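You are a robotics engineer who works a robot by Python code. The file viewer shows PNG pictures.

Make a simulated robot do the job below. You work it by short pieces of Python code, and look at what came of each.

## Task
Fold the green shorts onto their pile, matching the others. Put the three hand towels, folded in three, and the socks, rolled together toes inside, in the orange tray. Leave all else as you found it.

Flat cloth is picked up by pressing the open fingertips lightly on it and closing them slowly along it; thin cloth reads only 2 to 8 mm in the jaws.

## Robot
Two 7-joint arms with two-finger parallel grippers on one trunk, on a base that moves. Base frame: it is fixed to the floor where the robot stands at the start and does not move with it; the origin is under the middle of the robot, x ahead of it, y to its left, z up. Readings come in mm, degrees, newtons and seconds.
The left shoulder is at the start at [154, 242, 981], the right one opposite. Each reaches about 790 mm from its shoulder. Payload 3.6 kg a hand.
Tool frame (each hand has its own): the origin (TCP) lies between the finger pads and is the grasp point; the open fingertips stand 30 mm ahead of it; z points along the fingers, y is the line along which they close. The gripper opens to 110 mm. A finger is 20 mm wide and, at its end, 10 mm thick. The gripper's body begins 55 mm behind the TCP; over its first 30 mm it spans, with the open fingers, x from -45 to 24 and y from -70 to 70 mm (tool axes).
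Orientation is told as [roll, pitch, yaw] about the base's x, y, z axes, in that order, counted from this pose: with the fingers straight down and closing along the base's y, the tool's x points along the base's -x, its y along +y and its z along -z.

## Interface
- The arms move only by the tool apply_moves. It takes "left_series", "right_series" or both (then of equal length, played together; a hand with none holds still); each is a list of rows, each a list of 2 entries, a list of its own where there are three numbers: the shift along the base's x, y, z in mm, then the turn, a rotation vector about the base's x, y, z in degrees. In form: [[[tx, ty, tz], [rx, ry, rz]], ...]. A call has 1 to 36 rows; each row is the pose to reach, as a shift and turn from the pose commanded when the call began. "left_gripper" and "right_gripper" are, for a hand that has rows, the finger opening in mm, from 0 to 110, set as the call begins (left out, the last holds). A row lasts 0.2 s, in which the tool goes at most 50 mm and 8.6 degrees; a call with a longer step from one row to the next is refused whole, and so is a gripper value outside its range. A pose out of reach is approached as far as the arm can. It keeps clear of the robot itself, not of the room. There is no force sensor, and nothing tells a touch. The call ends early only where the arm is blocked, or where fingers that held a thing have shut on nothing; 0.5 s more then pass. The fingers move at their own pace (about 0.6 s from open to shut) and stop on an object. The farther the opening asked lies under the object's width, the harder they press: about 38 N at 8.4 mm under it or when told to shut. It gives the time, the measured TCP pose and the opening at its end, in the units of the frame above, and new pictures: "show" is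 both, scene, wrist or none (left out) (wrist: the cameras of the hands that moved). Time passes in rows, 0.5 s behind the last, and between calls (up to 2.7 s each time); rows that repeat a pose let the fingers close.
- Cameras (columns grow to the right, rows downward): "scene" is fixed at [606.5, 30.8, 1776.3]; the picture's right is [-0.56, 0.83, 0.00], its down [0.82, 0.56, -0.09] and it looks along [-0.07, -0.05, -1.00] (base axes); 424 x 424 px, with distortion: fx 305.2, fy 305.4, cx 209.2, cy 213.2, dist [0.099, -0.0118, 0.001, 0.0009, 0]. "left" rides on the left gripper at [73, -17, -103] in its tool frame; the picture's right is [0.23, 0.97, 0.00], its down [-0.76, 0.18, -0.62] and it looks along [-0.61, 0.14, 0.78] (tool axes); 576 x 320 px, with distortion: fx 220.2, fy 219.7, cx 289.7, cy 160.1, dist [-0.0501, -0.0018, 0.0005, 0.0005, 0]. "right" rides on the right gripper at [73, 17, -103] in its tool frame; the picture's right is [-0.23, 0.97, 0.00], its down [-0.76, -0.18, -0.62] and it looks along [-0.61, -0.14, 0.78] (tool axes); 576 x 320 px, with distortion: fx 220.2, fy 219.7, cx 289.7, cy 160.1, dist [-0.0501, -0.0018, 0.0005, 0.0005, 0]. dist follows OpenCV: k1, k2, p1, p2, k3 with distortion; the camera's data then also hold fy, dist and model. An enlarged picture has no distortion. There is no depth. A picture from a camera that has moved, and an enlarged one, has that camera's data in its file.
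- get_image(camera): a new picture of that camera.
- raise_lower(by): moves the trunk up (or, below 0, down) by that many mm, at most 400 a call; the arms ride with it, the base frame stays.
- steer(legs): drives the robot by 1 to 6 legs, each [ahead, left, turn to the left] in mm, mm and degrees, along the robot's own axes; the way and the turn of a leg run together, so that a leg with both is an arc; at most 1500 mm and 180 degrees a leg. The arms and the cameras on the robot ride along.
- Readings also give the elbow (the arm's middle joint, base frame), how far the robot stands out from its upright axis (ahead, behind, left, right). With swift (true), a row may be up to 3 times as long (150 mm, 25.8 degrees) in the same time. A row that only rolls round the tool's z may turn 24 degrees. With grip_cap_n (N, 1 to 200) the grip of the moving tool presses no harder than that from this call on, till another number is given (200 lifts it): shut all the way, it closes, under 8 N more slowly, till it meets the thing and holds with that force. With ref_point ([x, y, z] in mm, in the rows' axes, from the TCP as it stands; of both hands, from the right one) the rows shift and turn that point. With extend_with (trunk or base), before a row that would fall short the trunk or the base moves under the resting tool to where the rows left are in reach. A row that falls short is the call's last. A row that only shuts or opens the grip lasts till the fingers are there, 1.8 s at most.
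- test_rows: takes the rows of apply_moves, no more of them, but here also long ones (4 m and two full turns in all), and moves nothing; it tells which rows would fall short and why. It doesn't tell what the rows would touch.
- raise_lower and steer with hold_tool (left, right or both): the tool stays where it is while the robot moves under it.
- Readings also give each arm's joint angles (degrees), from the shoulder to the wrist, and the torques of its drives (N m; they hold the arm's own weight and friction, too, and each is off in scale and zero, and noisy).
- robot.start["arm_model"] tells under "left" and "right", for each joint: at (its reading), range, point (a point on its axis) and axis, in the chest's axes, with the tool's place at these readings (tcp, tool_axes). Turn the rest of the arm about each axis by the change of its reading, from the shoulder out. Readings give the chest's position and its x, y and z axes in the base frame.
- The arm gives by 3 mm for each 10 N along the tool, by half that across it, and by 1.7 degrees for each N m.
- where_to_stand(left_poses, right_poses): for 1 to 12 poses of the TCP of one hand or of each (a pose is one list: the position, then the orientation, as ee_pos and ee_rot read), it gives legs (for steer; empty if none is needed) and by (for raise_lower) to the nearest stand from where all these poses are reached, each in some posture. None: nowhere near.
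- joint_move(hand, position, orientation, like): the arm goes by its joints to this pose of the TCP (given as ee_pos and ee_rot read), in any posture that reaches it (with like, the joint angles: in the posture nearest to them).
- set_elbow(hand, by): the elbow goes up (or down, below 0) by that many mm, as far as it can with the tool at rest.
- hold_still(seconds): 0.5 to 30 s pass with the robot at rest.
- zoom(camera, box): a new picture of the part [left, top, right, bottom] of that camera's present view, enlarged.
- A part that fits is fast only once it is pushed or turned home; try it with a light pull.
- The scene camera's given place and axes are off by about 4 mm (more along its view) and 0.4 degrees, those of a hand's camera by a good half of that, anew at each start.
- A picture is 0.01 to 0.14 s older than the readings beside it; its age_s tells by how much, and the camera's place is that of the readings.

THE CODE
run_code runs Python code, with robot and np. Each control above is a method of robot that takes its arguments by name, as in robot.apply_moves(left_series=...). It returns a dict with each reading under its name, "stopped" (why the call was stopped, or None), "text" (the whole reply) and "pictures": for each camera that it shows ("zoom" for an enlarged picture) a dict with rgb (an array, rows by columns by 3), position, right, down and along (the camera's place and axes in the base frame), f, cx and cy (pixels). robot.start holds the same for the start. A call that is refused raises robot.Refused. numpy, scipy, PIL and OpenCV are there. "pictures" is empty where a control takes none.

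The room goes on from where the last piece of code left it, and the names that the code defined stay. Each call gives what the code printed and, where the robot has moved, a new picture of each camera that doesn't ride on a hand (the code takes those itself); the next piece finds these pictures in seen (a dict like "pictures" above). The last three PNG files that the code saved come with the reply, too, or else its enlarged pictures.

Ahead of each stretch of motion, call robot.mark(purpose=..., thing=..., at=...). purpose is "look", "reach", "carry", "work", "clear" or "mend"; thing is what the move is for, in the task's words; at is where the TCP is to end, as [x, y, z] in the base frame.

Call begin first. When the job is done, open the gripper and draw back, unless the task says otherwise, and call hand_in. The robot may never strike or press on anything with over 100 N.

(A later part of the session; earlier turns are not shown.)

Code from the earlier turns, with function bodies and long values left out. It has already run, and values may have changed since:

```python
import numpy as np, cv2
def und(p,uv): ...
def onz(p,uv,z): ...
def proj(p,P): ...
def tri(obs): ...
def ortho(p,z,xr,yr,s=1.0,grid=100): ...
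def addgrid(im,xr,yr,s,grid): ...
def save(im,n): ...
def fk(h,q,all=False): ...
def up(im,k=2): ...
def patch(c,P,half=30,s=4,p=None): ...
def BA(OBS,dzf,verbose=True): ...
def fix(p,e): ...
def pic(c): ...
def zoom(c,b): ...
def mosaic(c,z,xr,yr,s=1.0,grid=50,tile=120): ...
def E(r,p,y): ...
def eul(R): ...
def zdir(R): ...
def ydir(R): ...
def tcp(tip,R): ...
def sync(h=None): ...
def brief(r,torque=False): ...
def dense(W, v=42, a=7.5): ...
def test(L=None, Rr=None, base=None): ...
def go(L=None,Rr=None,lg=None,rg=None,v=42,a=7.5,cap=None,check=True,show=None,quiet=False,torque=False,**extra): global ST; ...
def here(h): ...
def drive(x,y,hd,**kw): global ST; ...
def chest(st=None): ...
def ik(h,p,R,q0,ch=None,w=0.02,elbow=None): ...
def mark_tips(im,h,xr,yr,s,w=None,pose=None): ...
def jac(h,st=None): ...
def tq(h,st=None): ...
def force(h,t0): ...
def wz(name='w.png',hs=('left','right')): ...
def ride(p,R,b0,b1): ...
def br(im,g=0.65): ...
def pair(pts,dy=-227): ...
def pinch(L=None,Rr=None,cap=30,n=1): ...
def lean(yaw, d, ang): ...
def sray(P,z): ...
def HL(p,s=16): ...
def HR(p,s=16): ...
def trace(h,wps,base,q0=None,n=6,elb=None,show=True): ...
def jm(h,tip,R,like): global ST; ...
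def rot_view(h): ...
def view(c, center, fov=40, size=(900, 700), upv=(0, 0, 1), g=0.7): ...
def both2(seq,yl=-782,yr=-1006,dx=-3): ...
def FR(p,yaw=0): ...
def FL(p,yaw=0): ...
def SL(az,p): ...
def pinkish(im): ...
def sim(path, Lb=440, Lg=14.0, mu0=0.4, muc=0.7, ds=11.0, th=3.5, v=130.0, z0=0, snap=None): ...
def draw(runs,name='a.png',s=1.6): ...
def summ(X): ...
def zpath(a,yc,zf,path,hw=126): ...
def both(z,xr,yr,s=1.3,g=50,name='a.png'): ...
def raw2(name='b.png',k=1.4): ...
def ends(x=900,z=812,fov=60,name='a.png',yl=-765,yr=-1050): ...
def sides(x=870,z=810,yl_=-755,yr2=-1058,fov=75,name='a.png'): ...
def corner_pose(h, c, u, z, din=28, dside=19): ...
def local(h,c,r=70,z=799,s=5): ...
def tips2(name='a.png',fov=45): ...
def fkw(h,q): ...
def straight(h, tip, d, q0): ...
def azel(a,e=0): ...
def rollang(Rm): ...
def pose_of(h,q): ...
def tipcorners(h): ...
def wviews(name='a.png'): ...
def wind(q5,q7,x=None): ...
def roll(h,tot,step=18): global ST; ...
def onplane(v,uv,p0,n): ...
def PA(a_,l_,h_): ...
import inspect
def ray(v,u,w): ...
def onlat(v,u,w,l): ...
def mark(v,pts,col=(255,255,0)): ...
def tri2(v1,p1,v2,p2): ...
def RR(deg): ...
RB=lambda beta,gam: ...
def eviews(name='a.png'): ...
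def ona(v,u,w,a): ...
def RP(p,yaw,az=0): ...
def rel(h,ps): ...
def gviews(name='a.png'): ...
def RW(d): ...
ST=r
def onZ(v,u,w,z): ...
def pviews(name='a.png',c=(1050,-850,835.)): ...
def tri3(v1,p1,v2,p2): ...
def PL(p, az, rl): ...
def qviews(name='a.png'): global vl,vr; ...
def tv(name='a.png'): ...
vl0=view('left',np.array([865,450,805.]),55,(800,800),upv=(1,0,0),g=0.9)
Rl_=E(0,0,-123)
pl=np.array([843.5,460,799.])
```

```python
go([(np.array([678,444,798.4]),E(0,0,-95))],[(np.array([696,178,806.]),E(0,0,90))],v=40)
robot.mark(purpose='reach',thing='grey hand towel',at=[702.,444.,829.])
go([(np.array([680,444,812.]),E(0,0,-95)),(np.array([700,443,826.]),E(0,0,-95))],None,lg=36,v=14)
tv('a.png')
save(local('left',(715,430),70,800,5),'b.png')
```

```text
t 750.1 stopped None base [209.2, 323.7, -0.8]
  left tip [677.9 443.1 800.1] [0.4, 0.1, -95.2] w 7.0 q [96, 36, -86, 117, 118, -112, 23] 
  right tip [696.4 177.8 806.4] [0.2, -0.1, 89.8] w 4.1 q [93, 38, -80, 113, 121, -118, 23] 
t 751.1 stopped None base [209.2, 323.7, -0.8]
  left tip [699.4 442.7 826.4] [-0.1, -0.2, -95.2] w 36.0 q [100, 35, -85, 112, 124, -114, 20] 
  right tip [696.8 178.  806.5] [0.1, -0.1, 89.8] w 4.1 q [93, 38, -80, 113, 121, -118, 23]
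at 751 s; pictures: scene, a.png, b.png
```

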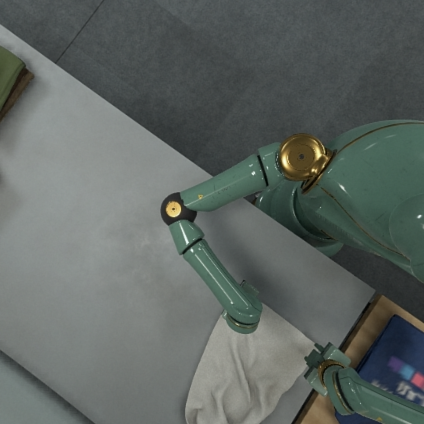

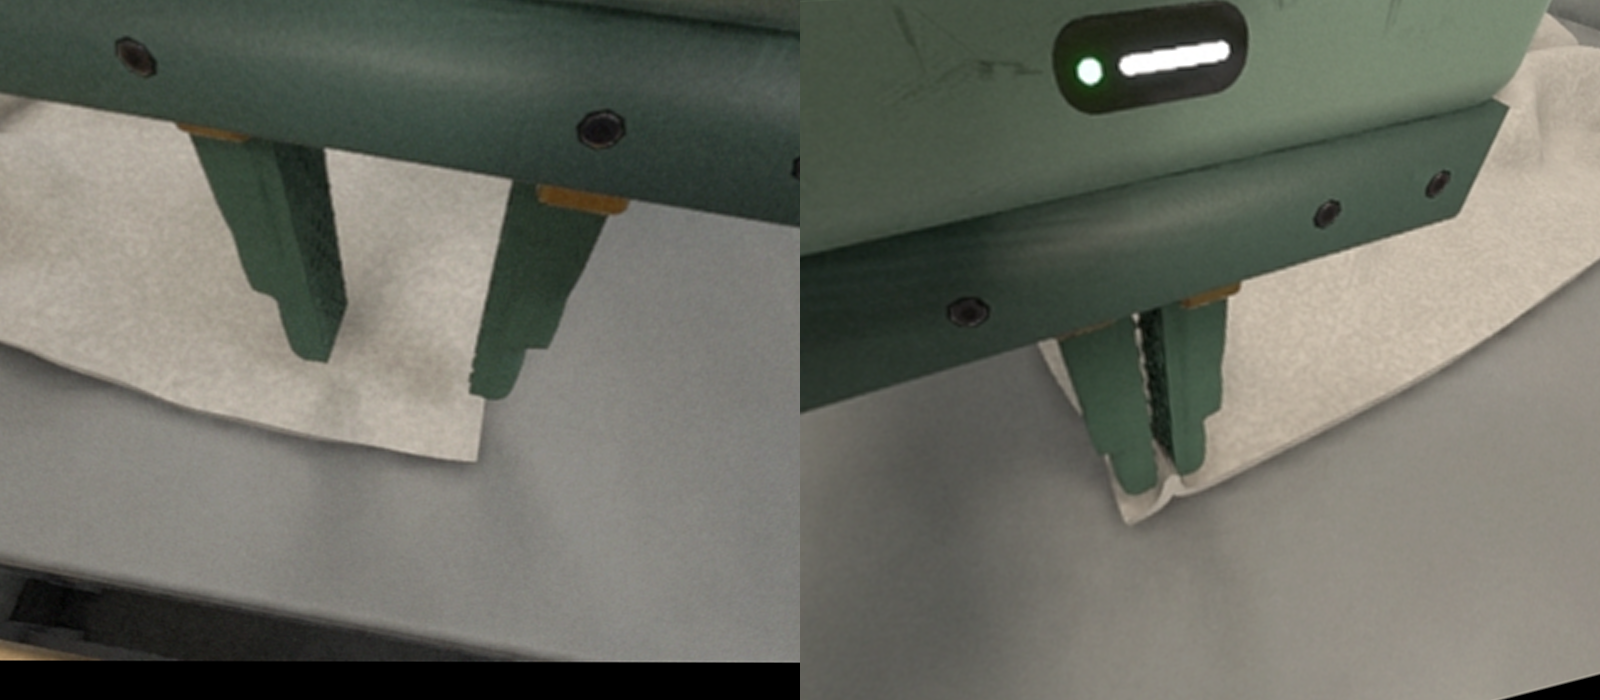

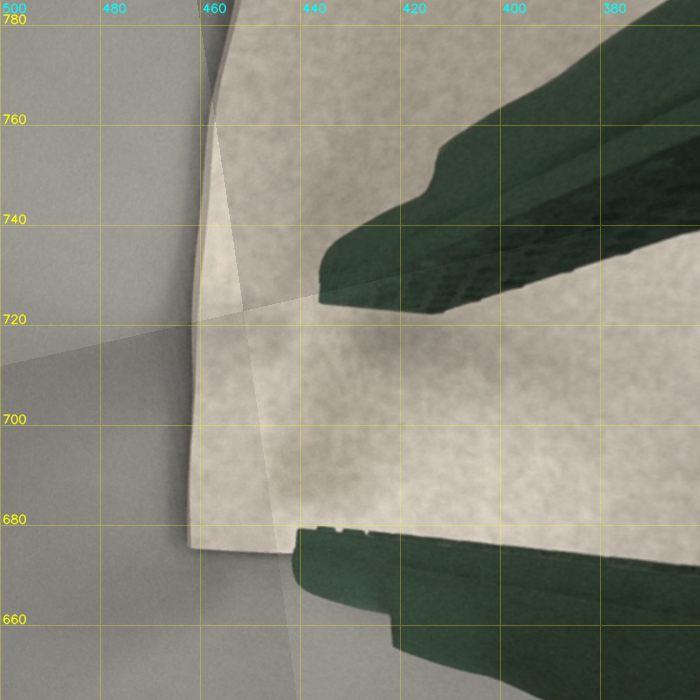

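```python
(pl,Rl_),yw=corner_pose('left',(675.5,462),((-0.03,-1),(1,0)),798.6,din=27,dside=19); print(pl,yw)
go([(pl+[0,0,12],Rl_,14),(pl,Rl_,6)],[(np.array([697,182,805.]),E(0,0,90))])
robot.mark(purpose='reach',thing='grey hand towel',at=list(map(float,tcp(pl,Rl_))))
pinch((pl,Rl_),None)
tv('a.png')
```

```text
[701.91811452 442.19890849 798.6       ] -91.71835800165546
t 752.2 stopped None base [209.2, 323.7, -0.8]
  left tip [701.9 441.6 800.6] [0.1, 0.1, -91.7] w 36.0 q [97, 34, -86, 111, 119, -112, 22] 
  right tip [697.  182.2 805.5] [0.1, -0.1, 89.8] w 4.1 q [92, 37, -79, 112, 121, -119, 24] 
t 754.3 stopped None base [209.2, 323.7, -0.8]
  left tip [701.9 441.4 800.4] [0.3, 0.0, -91.7] w 5.6 q [97, 34, -86, 111, 118, -112, 22] 
  right tip [697.  182.1 805.3] [0.1, -0.1, 89.8] w 4.1 q [92, 37, -79, 112, 121, -119, 24] 
t 754.6 stopped None base [209.2, 323.7, -0.8]
  left tip [701.7 441.5 800.4] [0.3, 0.0, -91.7] w 4.2 q [97, 35, -86, 111, 118, -112, 22] 
  right tip [697.  182.1 805.3] [0.1, -0.1, 89.8] w 4.1 q [92, 37, -79, 112, 121, -119, 24]
at 755 s; pictures: scene, a.png
```

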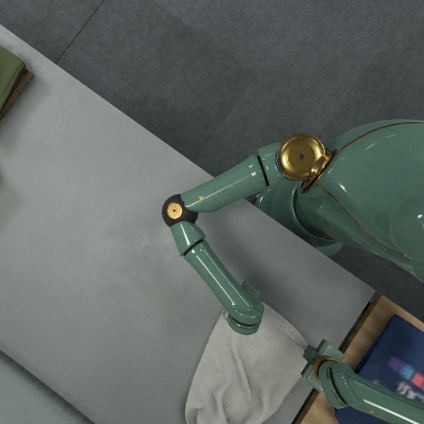

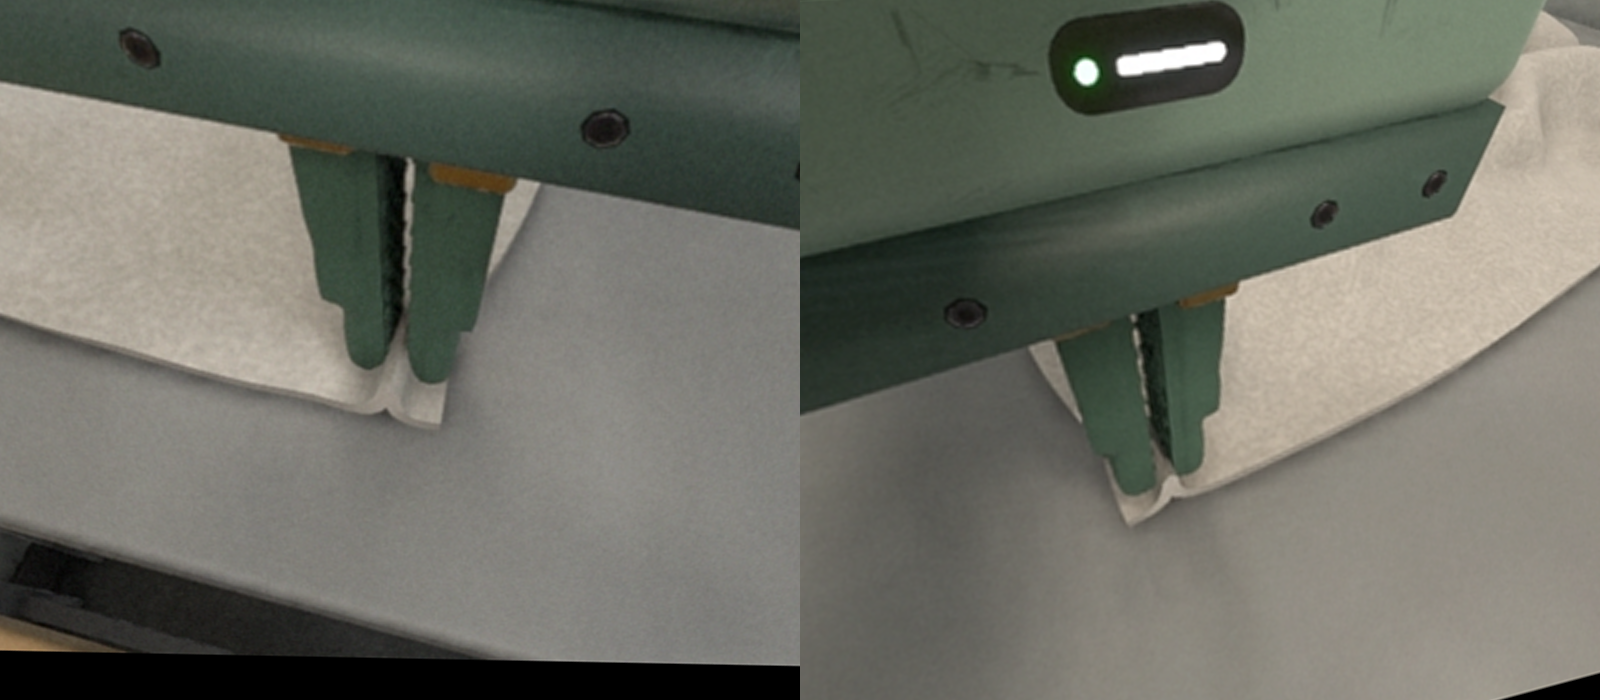

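```python
hw=129.5; yc=313
WL=[((705,yc+hw,850),FL(-4),20),((725,yc+hw,980),FL(-22)),((760,yc+hw,1200),FL(-45)),((781,yc+hw,1385),FL(-60))]
WR=[((705,yc-hw,850),FR(-4),20),((725,yc-hw,980),FR(-22)),((760,yc-hw,1200),FR(-45)),((781,yc-hw,1385),FR(-60))]
A_=lambda W:[(np.array(w[0],float),)+tuple(w[1:]) for w in W]
WL,WR=A_(WL),A_(WR)
print(test(WL,WR))
path=[(140,510,-60),(141,455,-60),(-22,302,-50),(193,143,-39),(32,42,-4)]
ZL,ZR=zpath(826,-906,829,path,hw); ZL,ZR=A_(ZL),A_(ZR)
b0=tuple(ST['robot x, y, heading'])
print(test(WL+ZL,WR+ZR,[b0]*4+[(218,-895,0)]*5))
```

```text
every row is in reach
every row is in reach
at 755 s; pictures: scene
```

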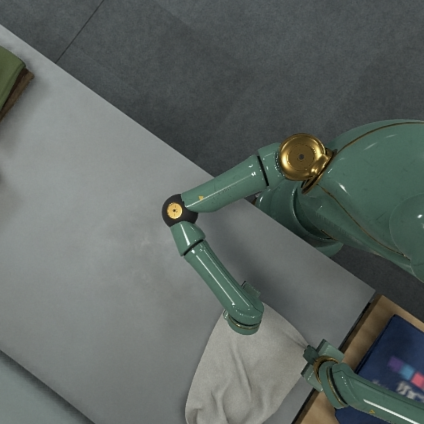

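```python
robot.mark(purpose='carry',thing='grey hand towel',at=list(map(float,tcp(*WL[-1][:2]))))
go(WL,WR,v=38)
c=np.array([795,313,1130.])
vl=view('left',c,80,(700,900),g=0.9); vr=view('right',c,80,(700,900),g=0.9)
save(np.hstack([vl['rgb'],vr['rgb']]),'a.png')
vs=view('scene',c,40,(900,800),upv=(1,0,0),g=0.9); save(vs['rgb'],'b.png')
```

```text
t 758.7 stopped None base [209.2, 323.7, -0.8]
  left tip [ 780.5  442.6 1385.1] [59.8, -0.1, -89.9] w 4.1 q [151, 17, -63, 71, 118, -134, 8] 
  right tip [ 780.7  183.6 1385.5] [-59.8, 0.0, 90.1] w 3.9 q [147, 18, -56, 72, 116, -139, 7]
at 760 s; pictures: scene, a.png, b.png
```

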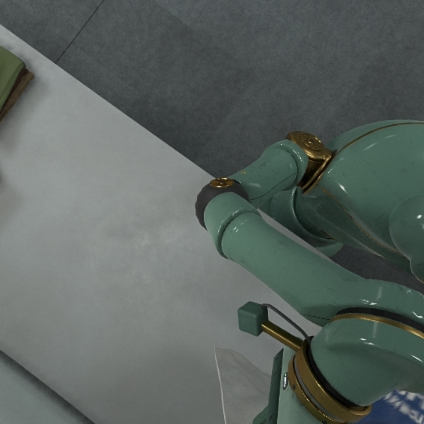

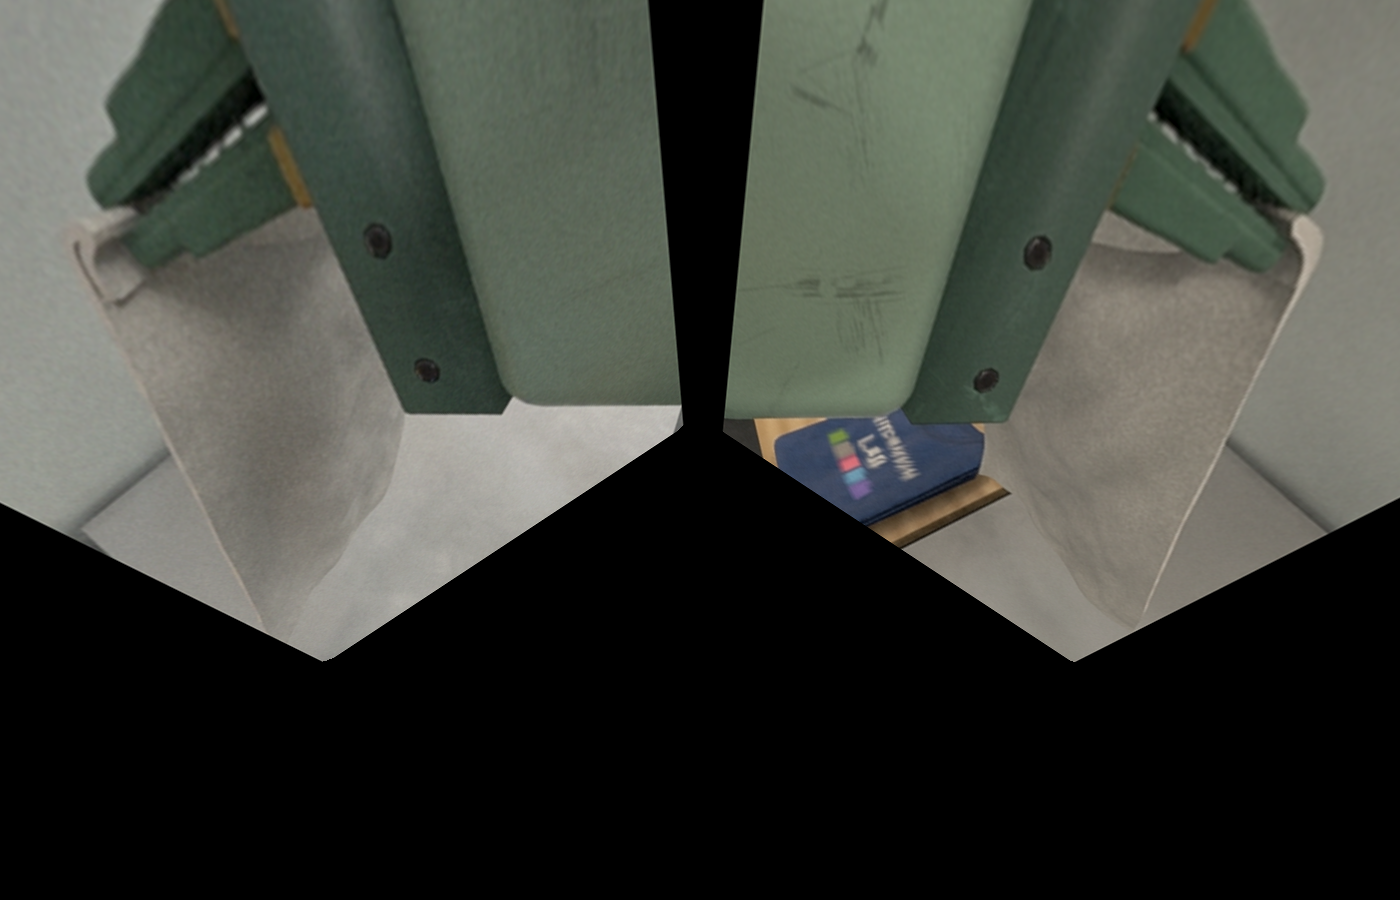

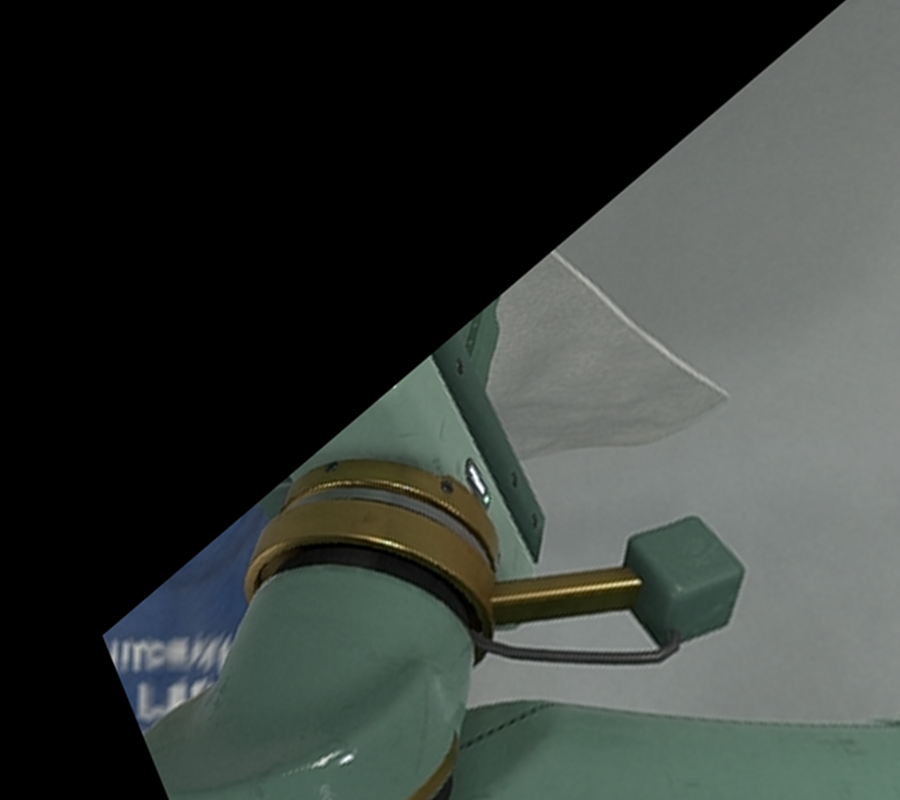

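```python
print(tri3(vr,(437,629),vs,(728,396)))
cb=np.array([800,313,950.])
vl2=view('left',cb,55,(800,700),upv=(1,0,0),g=1.0); vr2=view('right',cb,55,(800,700),upv=(1,0,0),g=1.0)
def ce(im):
    f=im.astype(float); d=(f[...,0]-f[...,2]); d=cv2.GaussianBlur(d,(0,0),2); return np.clip(im.astype(float)*1.0+ (d-np.median(d[im.sum(2)>60]))[...,None]*np.array([5,0,-5]),0,255).astype(np.uint8)
save(np.hstack([ce(vl2['rgb']),ce(vr2['rgb'])]),'a.png')
```

```text
(array([ 797.,  163., 1031.]), 21.3)
at 763 s; pictures: a.png
```

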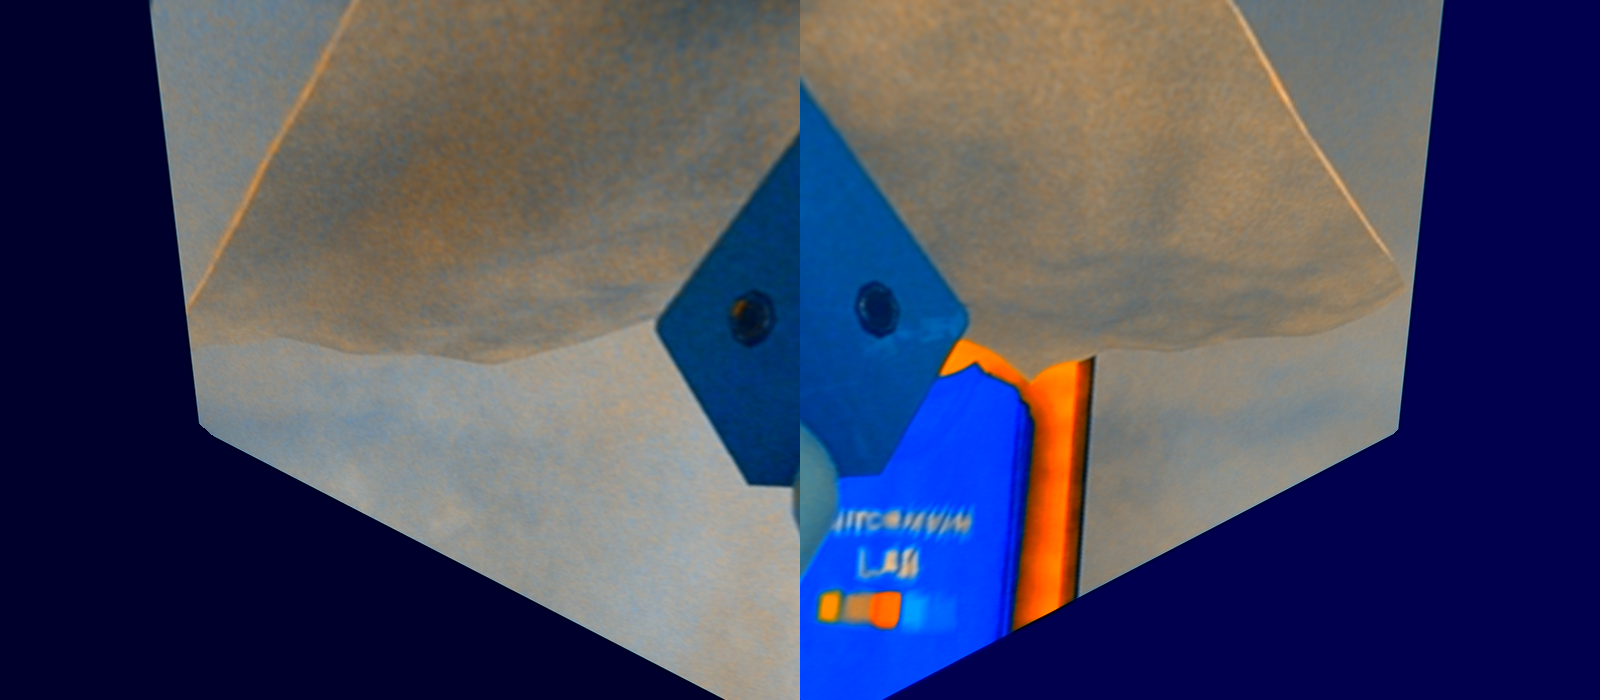

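```python
vs=view('scene',np.array([800,200,950.]),20,(700,700),upv=(1,0,0),g=0.9)
vr2=view('right',cb,55,(800,700),upv=(1,0,0),g=1.0)
save(np.hstack([vs['rgb'],ce(vr2['rgb'])]),'a.png')
vl2=view('left',cb,55,(800,700),upv=(1,0,0),g=1.0)
save(np.hstack([ce(vl2['rgb']),vl2['rgb']]),'b.png')
```

```text
at 763 s; pictures: a.png, b.png
```

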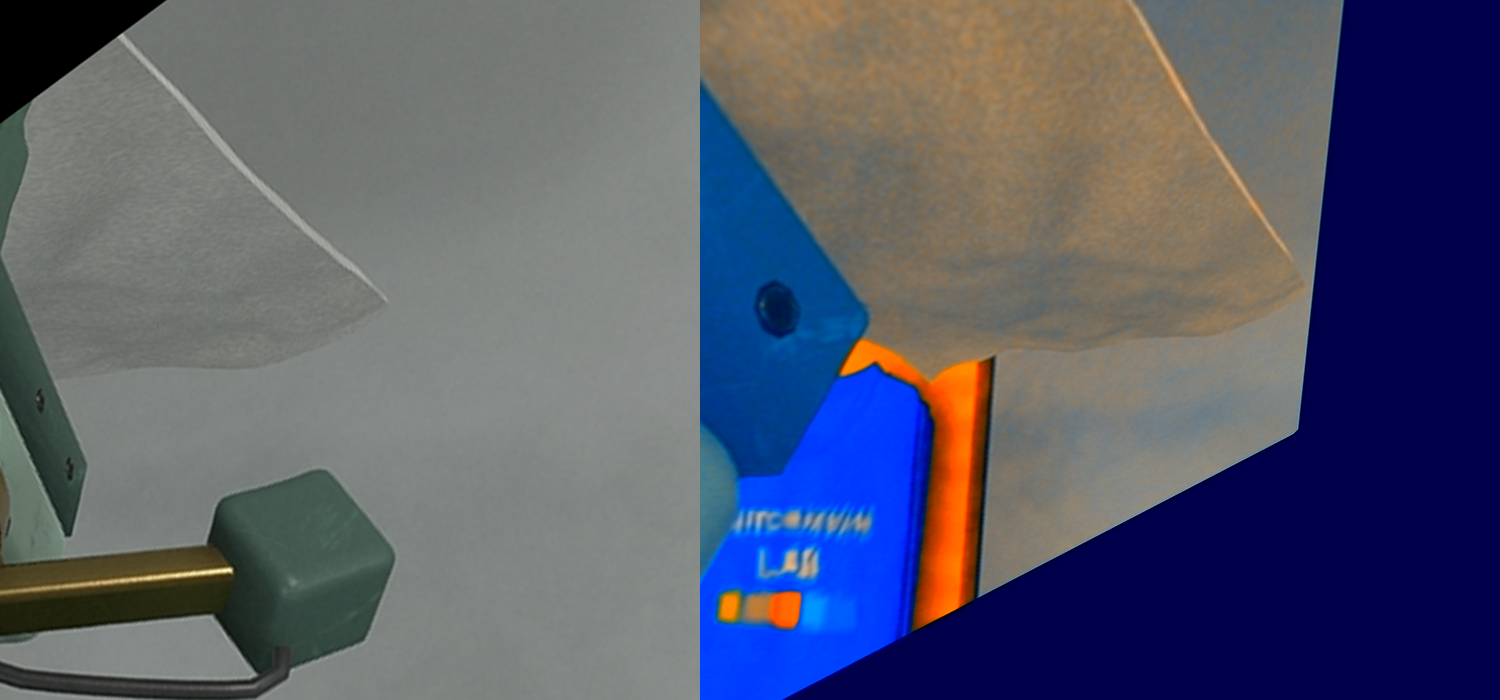

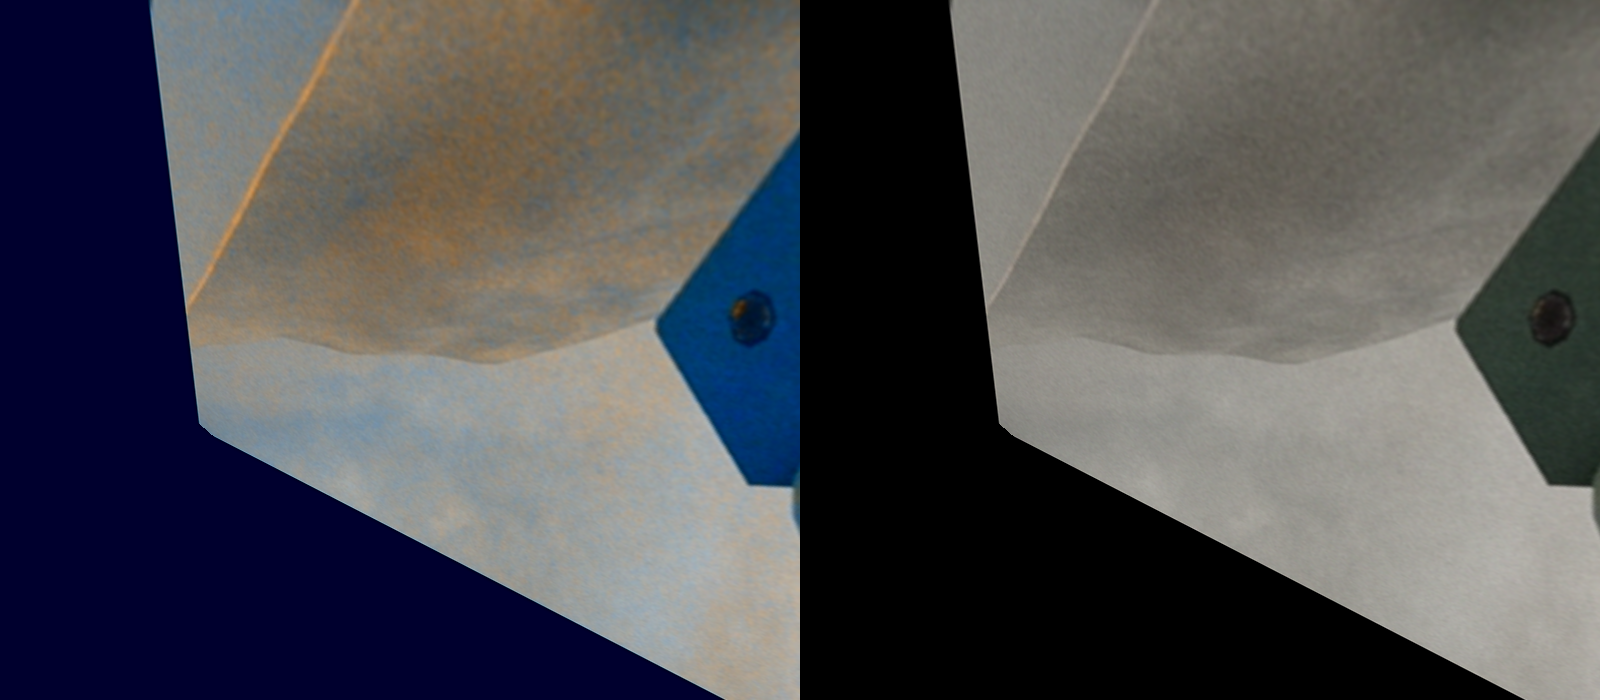

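```python
print('right corner',tri3(vs,(387,301),vr2,(603,286)))
print('left corner',tri3(vl2,(160,352),vr2,(231,382)))
for z in(930,945,960):
    print(z,'R',[onZ(vr2,u,w,z)[:2].tolist() for u,w in((603,286),(520,332),(450,338),(370,352),(300,353),(231,382))])
    print(z,'L',[onZ(vl2,u,w,z)[:2].tolist() for u,w in((650,320),(560,350),(495,364),(420,354),(350,353),(280,337),(160,352))])
    print(z,'S',[onZ(vs,u,w,z)[:2].tolist() for u,w in((387,301),(260,366),(160,367),(60,378))])
```

```text
right corner (array([ 783.,  155., 1085.]), 6.2)
left corner (array([792., 474., 923.]), 7.3)
930 R [[835.0, 172.0], [809.0, 231.0], [811.0, 282.0], [807.0, 346.0], [812.0, 406.0], [794.0, 469.0]]
930 L [[857.0, 69.0], [820.0, 164.0], [803.0, 225.0], [804.0, 289.0], [800.0, 344.0], [806.0, 395.0], [787.0, 474.0]]
930 S [[827.0, 187.0], [799.0, 246.0], [801.0, 293.0], [798.0, 340.0]]
945 R [[830.0, 170.0], [805.0, 227.0], [806.0, 277.0], [802.0, 339.0], [808.0, 398.0], [790.0, 459.0]]
945 L [[851.0, 82.0], [816.0, 174.0], [799.0, 233.0], [800.0, 295.0], [795.0, 349.0], [801.0, 399.0], [783.0, 475.0]]
945 S [[823.0, 184.0], [796.0, 242.0], [798.0, 288.0], [795.0, 335.0]]
960 R [[825.0, 168.0], [800.0, 223.0], [802.0, 272.0], [798.0, 332.0], [803.0, 389.0], [786.0, 448.0]]
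960 L [[845.0, 95.0], [811.0, 185.0], [794.0, 242.0], [796.0, 302.0], [791.0, 354.0], [797.0, 402.0], [779.0, 477.0]]
960 S [[819.0, 182.0], [792.0, 238.0], [794.0, 283.0], [791.0, 329.0]]
at 763 s; pictures: none, as the robot has not moved
```

```python
robot.mark(purpose='carry',thing='grey hand towel',at=[940.,-777.,1360.])
drive(216,-890,0)
r=robot.hold_still(seconds=1.0); ST=r
cb=np.array([880,-905,860.])
vl2=view('left',cb,50,(800,700),upv=(1,0,0),g=0.8); vr2=view('right',cb,50,(800,700),upv=(1,0,0),g=0.8)
save(np.hstack([vl2['rgb'],vr2['rgb']]),'a.png')
```

```text
t 769.5 stopped None base [216.1, -895.7, -0.4]
  left tip [ 782.5 -774.6 1385. ] [59.9, 0.1, -89.5] w 4.1 q [151, 17, -63, 72, 118, -134, 8] 
  right tip [  784.3 -1033.   1384.7] [-59.7, 0.0, 90.4] w 3.9 q [147, 18, -56, 72, 116, -139, 7]
at 771 s; pictures: scene, a.png
```

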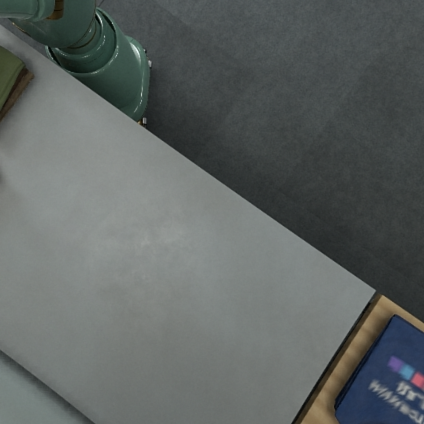

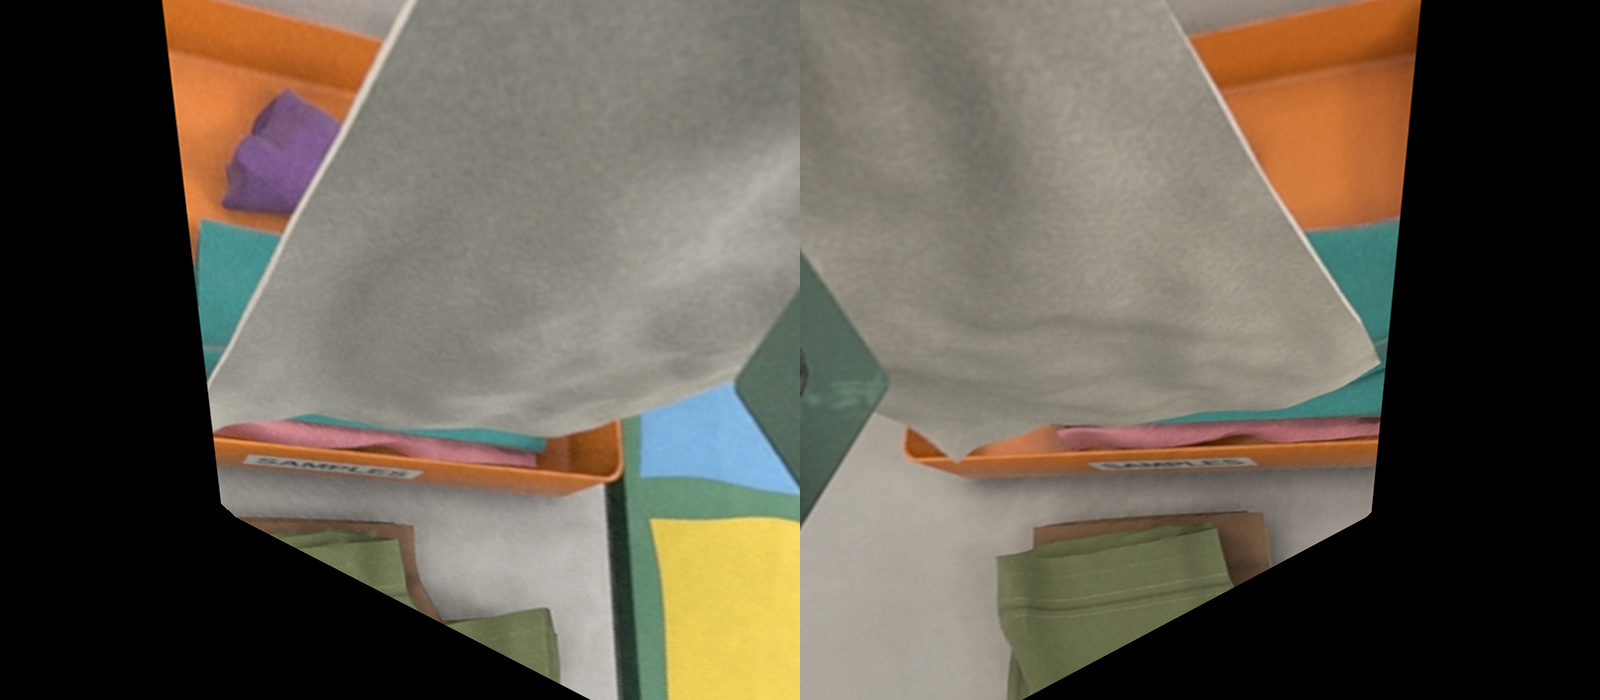

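```python
print('L',[onZ(vl2,u,w,z)[:2].tolist() for u,w,z in((202,220,815),(275,233,826),(537,465,806),(546,450,817),(612,480,873),(215,437,873),(223,206,805))])
print('R',[onZ(vr2,u,w,z)[:2].tolist() for u,w,z in((510,232,826),(598,221,826),(258,432,808),(578,432,806),(108,455,873),(578,438,873))])
for z in(925,940): print(z,'R',[onZ(vr2,u,w,z)[:2].tolist() for u,w in((580,364),(490,402),(330,425),(215,437),(160,461))],'L',[onZ(vl2,u,w,z)[:2].tolist() for u,w in((730,382),(550,436),(420,425),(300,415),(178,440))])
print(tri3(vl2,(178,440),vr2,(160,461)))
```

```text
L [[987.0, -754.0], [980.0, -811.0], [813.0, -1045.0], [823.0, -1049.0], [789.0, -1073.0], [798.0, -770.0], [1008.0, -771.0]]
R [[982.0, -987.0], [980.0, -1056.0], [841.0, -759.0], [819.0, -1027.0], [815.0, -660.0], [798.0, -1035.0]]
925 R [[832.0, -1046.0], [813.0, -988.0], [808.0, -878.0], [807.0, -790.0], [793.0, -746.0]] L [[861.0, -1152.0], [805.0, -992.0], [804.0, -896.0], [804.0, -816.0], [782.0, -743.0]]
940 R [[827.0, -1048.0], [809.0, -992.0], [803.0, -885.0], [802.0, -799.0], [789.0, -757.0]] L [[855.0, -1139.0], [801.0, -984.0], [800.0, -891.0], [799.0, -812.0], [778.0, -742.0]]
(array([ 788., -743.,  920.]), 11.0)
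at 771 s; pictures: none, as the robot has not moved
```

```python
src=inspect.getsource(sim).replace('def sim(','def sim2(').replace('snap=None','bump=0').replace('pen=np.maximum(z0+th/2-X[:,1],0)','pen=np.maximum(z0+bump*np.exp(-((X[:,0]-39)/14)**2)+th/2-X[:,1],0)')
exec(src)
p_teal=[(140,510,-60),(141,455,-60),(-22,302,-50),(193,143,-39),(31,42,-4)]
runs=[]
for nm,pth,Lb,bp in(('teal',p_teal,440,0),
   ('g1',[(140,528,-60),(141,473,-60),(-22,316,-50),(193,156,-39),(16,50,-4)],458,12),
   ('g2',[(140,528,-60),(141,473,-60),(-22,312,-50),(193,152,-39),(16,50,-4)],458,12),
   ('g3',[(140,528,-60),(141,473,-60),(-26,316,-50),(197,160,-39),(16,50,-4)],458,12)):
    sh=sim2(pth,Lb=Lb,bump=bp,v=150.); runs.append(sh); print(nm,summ(sh[-1]),summ(sh[-2]))
draw(runs,s=1.3)
```

```text
teal {'E': 152, 'C1': -2, 'C2': 141, 'tip': 31, 'top': 21} {'E': 153, 'C1': -1, 'C2': 144, 'tip': 31, 'top': 24}
g1 {'E': 156, 'C1': -1, 'C2': 138, 'tip': 16, 'top': 30} {'E': 156, 'C1': 0, 'C2': 139, 'tip': 16, 'top': 31}
g2 {'E': 156, 'C1': -1, 'C2': 139, 'tip': 16, 'top': 31} {'E': 157, 'C1': -1, 'C2': 139, 'tip': 16, 'top': 32}
g3 {'E': 154, 'C1': 3, 'C2': 141, 'tip': 16, 'top': 32} {'E': 156, 'C1': 6, 'C2': 197, 'tip': 197, 'top': 138}
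at 771 s; pictures: a.png
```

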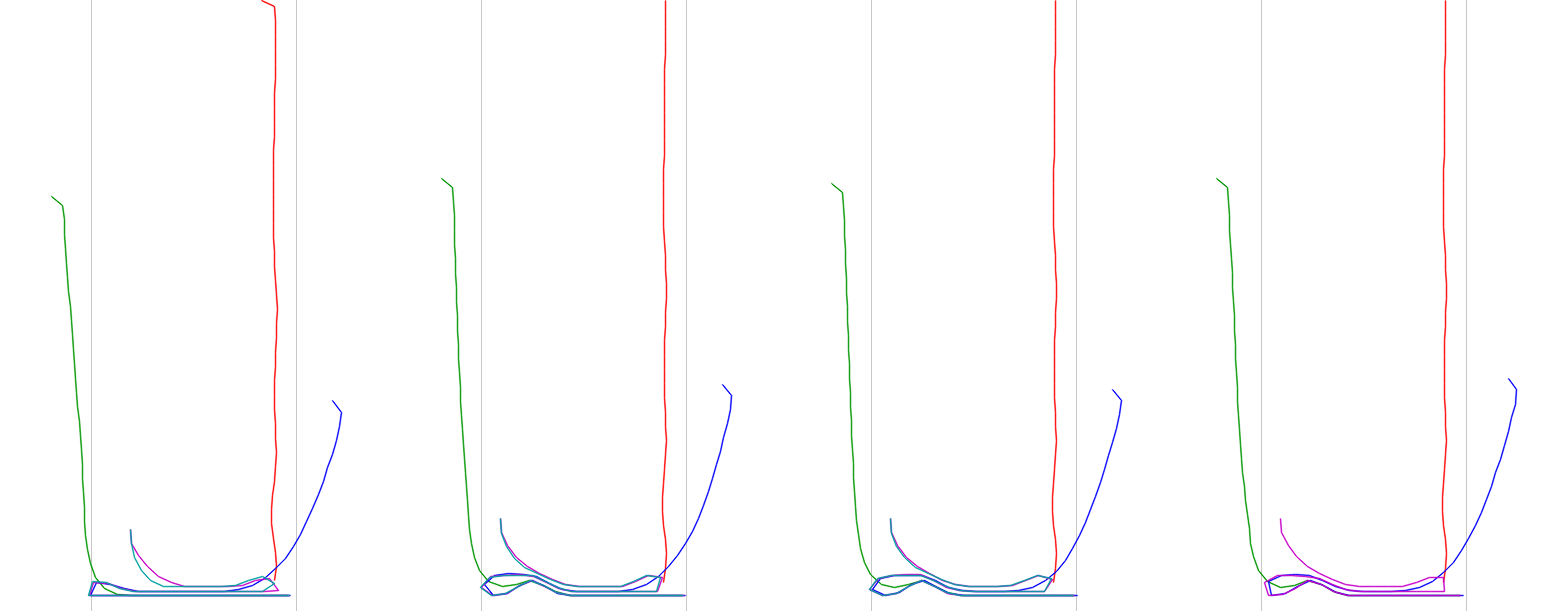

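```python
path=[(136,528,-60),(137,473,-60),(-22,313,-50),(193,153,-39),(17,52,-4)]
ZL,ZR=zpath(826,-910,828,path,hw); ZL,ZR=A_(ZL),A_(ZR)
print(test(ZL,ZR))
robot.mark(purpose='work',thing='grey hand towel',at=list(map(float,tcp(*ZL[-1]))))
go(ZL[:1],ZR[:1],v=26)
cb=np.array([960,-905,860.])
vl2=view('left',cb,50,(800,700),upv=(1,0,0),g=0.8); vr2=view('right',cb,50,(800,700),upv=(1,0,0),g=0.8)
save(np.hstack([vl2['rgb'],vr2['rgb']]),'a.png')
```

```text
left hand would fall short: row 1 (row 1: the arm is stretched; short by 11.0 mm and 0.0 degrees; another posture of the arm reaches the last pose; with extend_with the robot looks for a place from which the rows are in reach)
right hand would fall short: row 1 (row 1: the arm is stretched; short by 6.0 mm and 0.0 degrees; another posture of the arm reaches the last pose; with extend_with the robot looks for a place from which the rows are in reach)
NOT RUN: left hand would fall short: row 7 (row 7: the arm is stretched; short by 10.0 mm and 0.0 degrees; the last pose is in reach with the trunk moved by 50.0 mm; with extend_with the robot looks for a place from which the rows are in reach)
right hand would fall short: row 7 (row 7: the arm is stretched; short by 5.0 mm and 0.0 degrees; the last pose is in reach with the trunk moved by 50.0 mm; with extend_with the robot looks for a place from which the rows are in reach)
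Traceback (most recent call last):
  File "code282", line 5, in <module>
    go(ZL[:1],ZR[:1],v=26)
    ~~^^^^^^^^^^^^^^^^^^^^
  File "code12", line 59, in go
    if 'fall short' in t: print('NOT RUN:',t); raise RuntimeError('out of reach')
                                               ^^^^^^^^^^^^^^^^^^^^^^^^^^^^^^^^^^
RuntimeError: out of reach
at 771 s; pictures: scene
```

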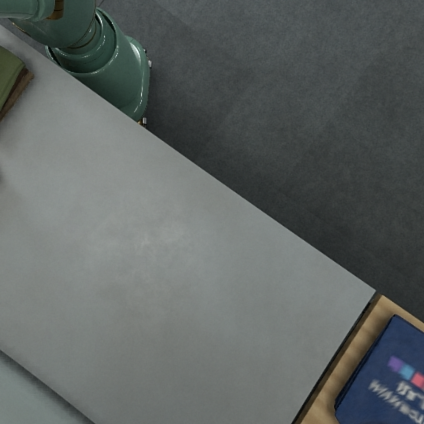

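```python
path=[(135,516,-63),(137,473,-60),(-22,313,-50),(193,153,-39),(17,52,-4)]
ZL,ZR=zpath(826,-910,828,path,hw); ZL,ZR=A_(ZL),A_(ZR)
print(test(ZL,ZR))
go(ZL[:1],ZR[:1],v=26)
cb=np.array([960,-905,860.])
vl2=view('left',cb,50,(800,700),upv=(1,0,0),g=0.8); vr2=view('right',cb,50,(800,700),upv=(1,0,0),g=0.8)
save(np.hstack([vl2['rgb'],vr2['rgb']]),'a.png')
```

```text
every row is in reach
t 773.1 stopped None base [216.1, -895.6, -0.4]
  left tip [ 960.5 -780.3 1343.5] [63.1, 0.2, -90.0] w 4.1 q [140, 2, -60, 35, 80, -97, -33] 
  right tip [  960.2 -1039.3  1343.5] [-63.1, 0.1, 90.2] w 3.9 q [137, 5, -53, 38, 76, -99, -35]
at 774 s; pictures: scene, a.png
```

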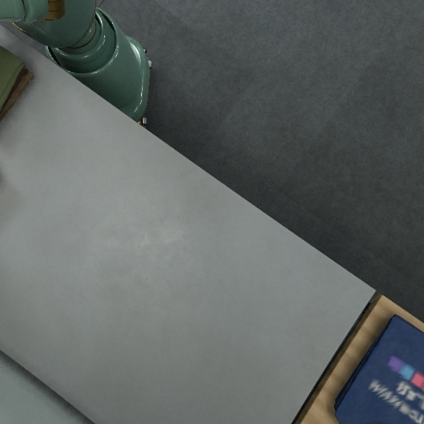

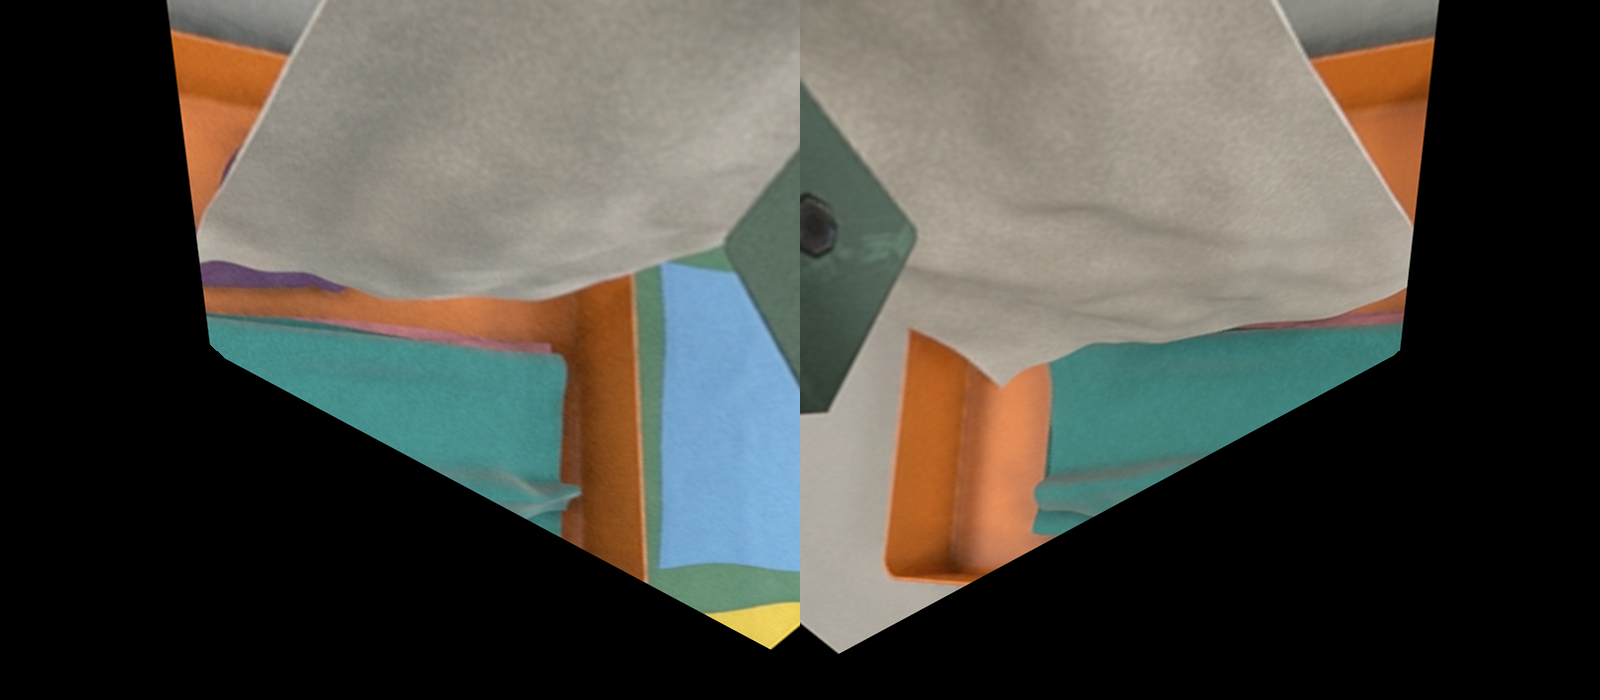

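```python
vl2=view('left',cb,50,(800,700),upv=(1,0,0),g=0.8); vr2=view('right',cb,50,(800,700),upv=(1,0,0),g=0.8)
def gridv(v,z):
    pts=[(np.array([x,y,z]),f'{x}' if y==-900 else '') for x in(960,980,1000) for y in(-750,-800,-850,-900,-950,-1000,-1050)]
    return mark(v,pts)
save(np.hstack([gridv(vl2,885),gridv(vr2,885)]),'a.png')
```

```text
at 777 s; pictures: a.png
```

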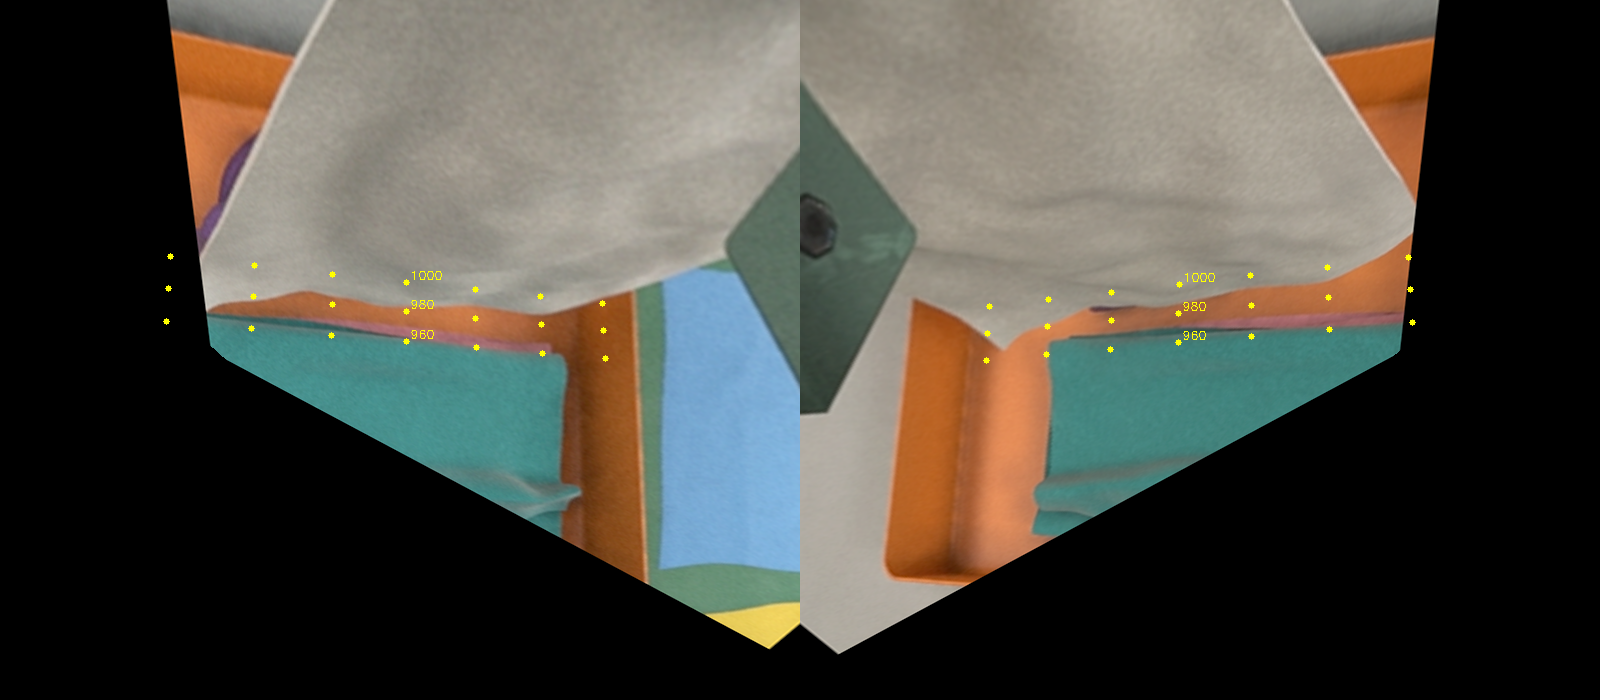

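```python
ZL[1]=(ZL[1][0]+[3,0,2],ZL[1][1]); ZR[1]=(ZR[1][0]+[-4,0,2],ZR[1][1])
ZL[2]=(ZL[2][0]+[0,0,2],ZL[2][1]); ZR[2]=(ZR[2][0]+[0,0,2],ZR[2][1])
go([ZL[1]+(20,),ZL[2]],[ZR[1]+(20,),ZR[2]],v=28)
cb=np.array([880,-905,850.])
def sv(name='a.png',z=835,xs=(820,900,980),fov=70):
    global vl2,vr2
    vl2=view('left',cb,fov,(800,700),upv=(1,0,0),g=0.8); vr2=view('right',cb,fov,(800,700),upv=(1,0,0),g=0.8)
    pts=[(np.array([x,y,z]),f'{x}' if y==-900 else '') for x in xs for y in(-750,-800,-850,-900,-950,-1000,-1050)]
    save(np.hstack([mark(vl2,pts),mark(vr2,pts)]),name)
sv()
```

```text
t 779.8 stopped None base [216.1, -895.6, -0.4]
  left tip [ 803.  -780.7 1143. ] [50.6, 0.2, -90.1] w 4.1 q [128, 32, -72, 110, 111, -125, 26] 
  right tip [  803.6 -1040.9  1142. ] [-50.5, 0.2, 90.1] w 3.9 q [122, 34, -64, 111, 112, -130, 24]
at 780 s; pictures: scene, a.png
```

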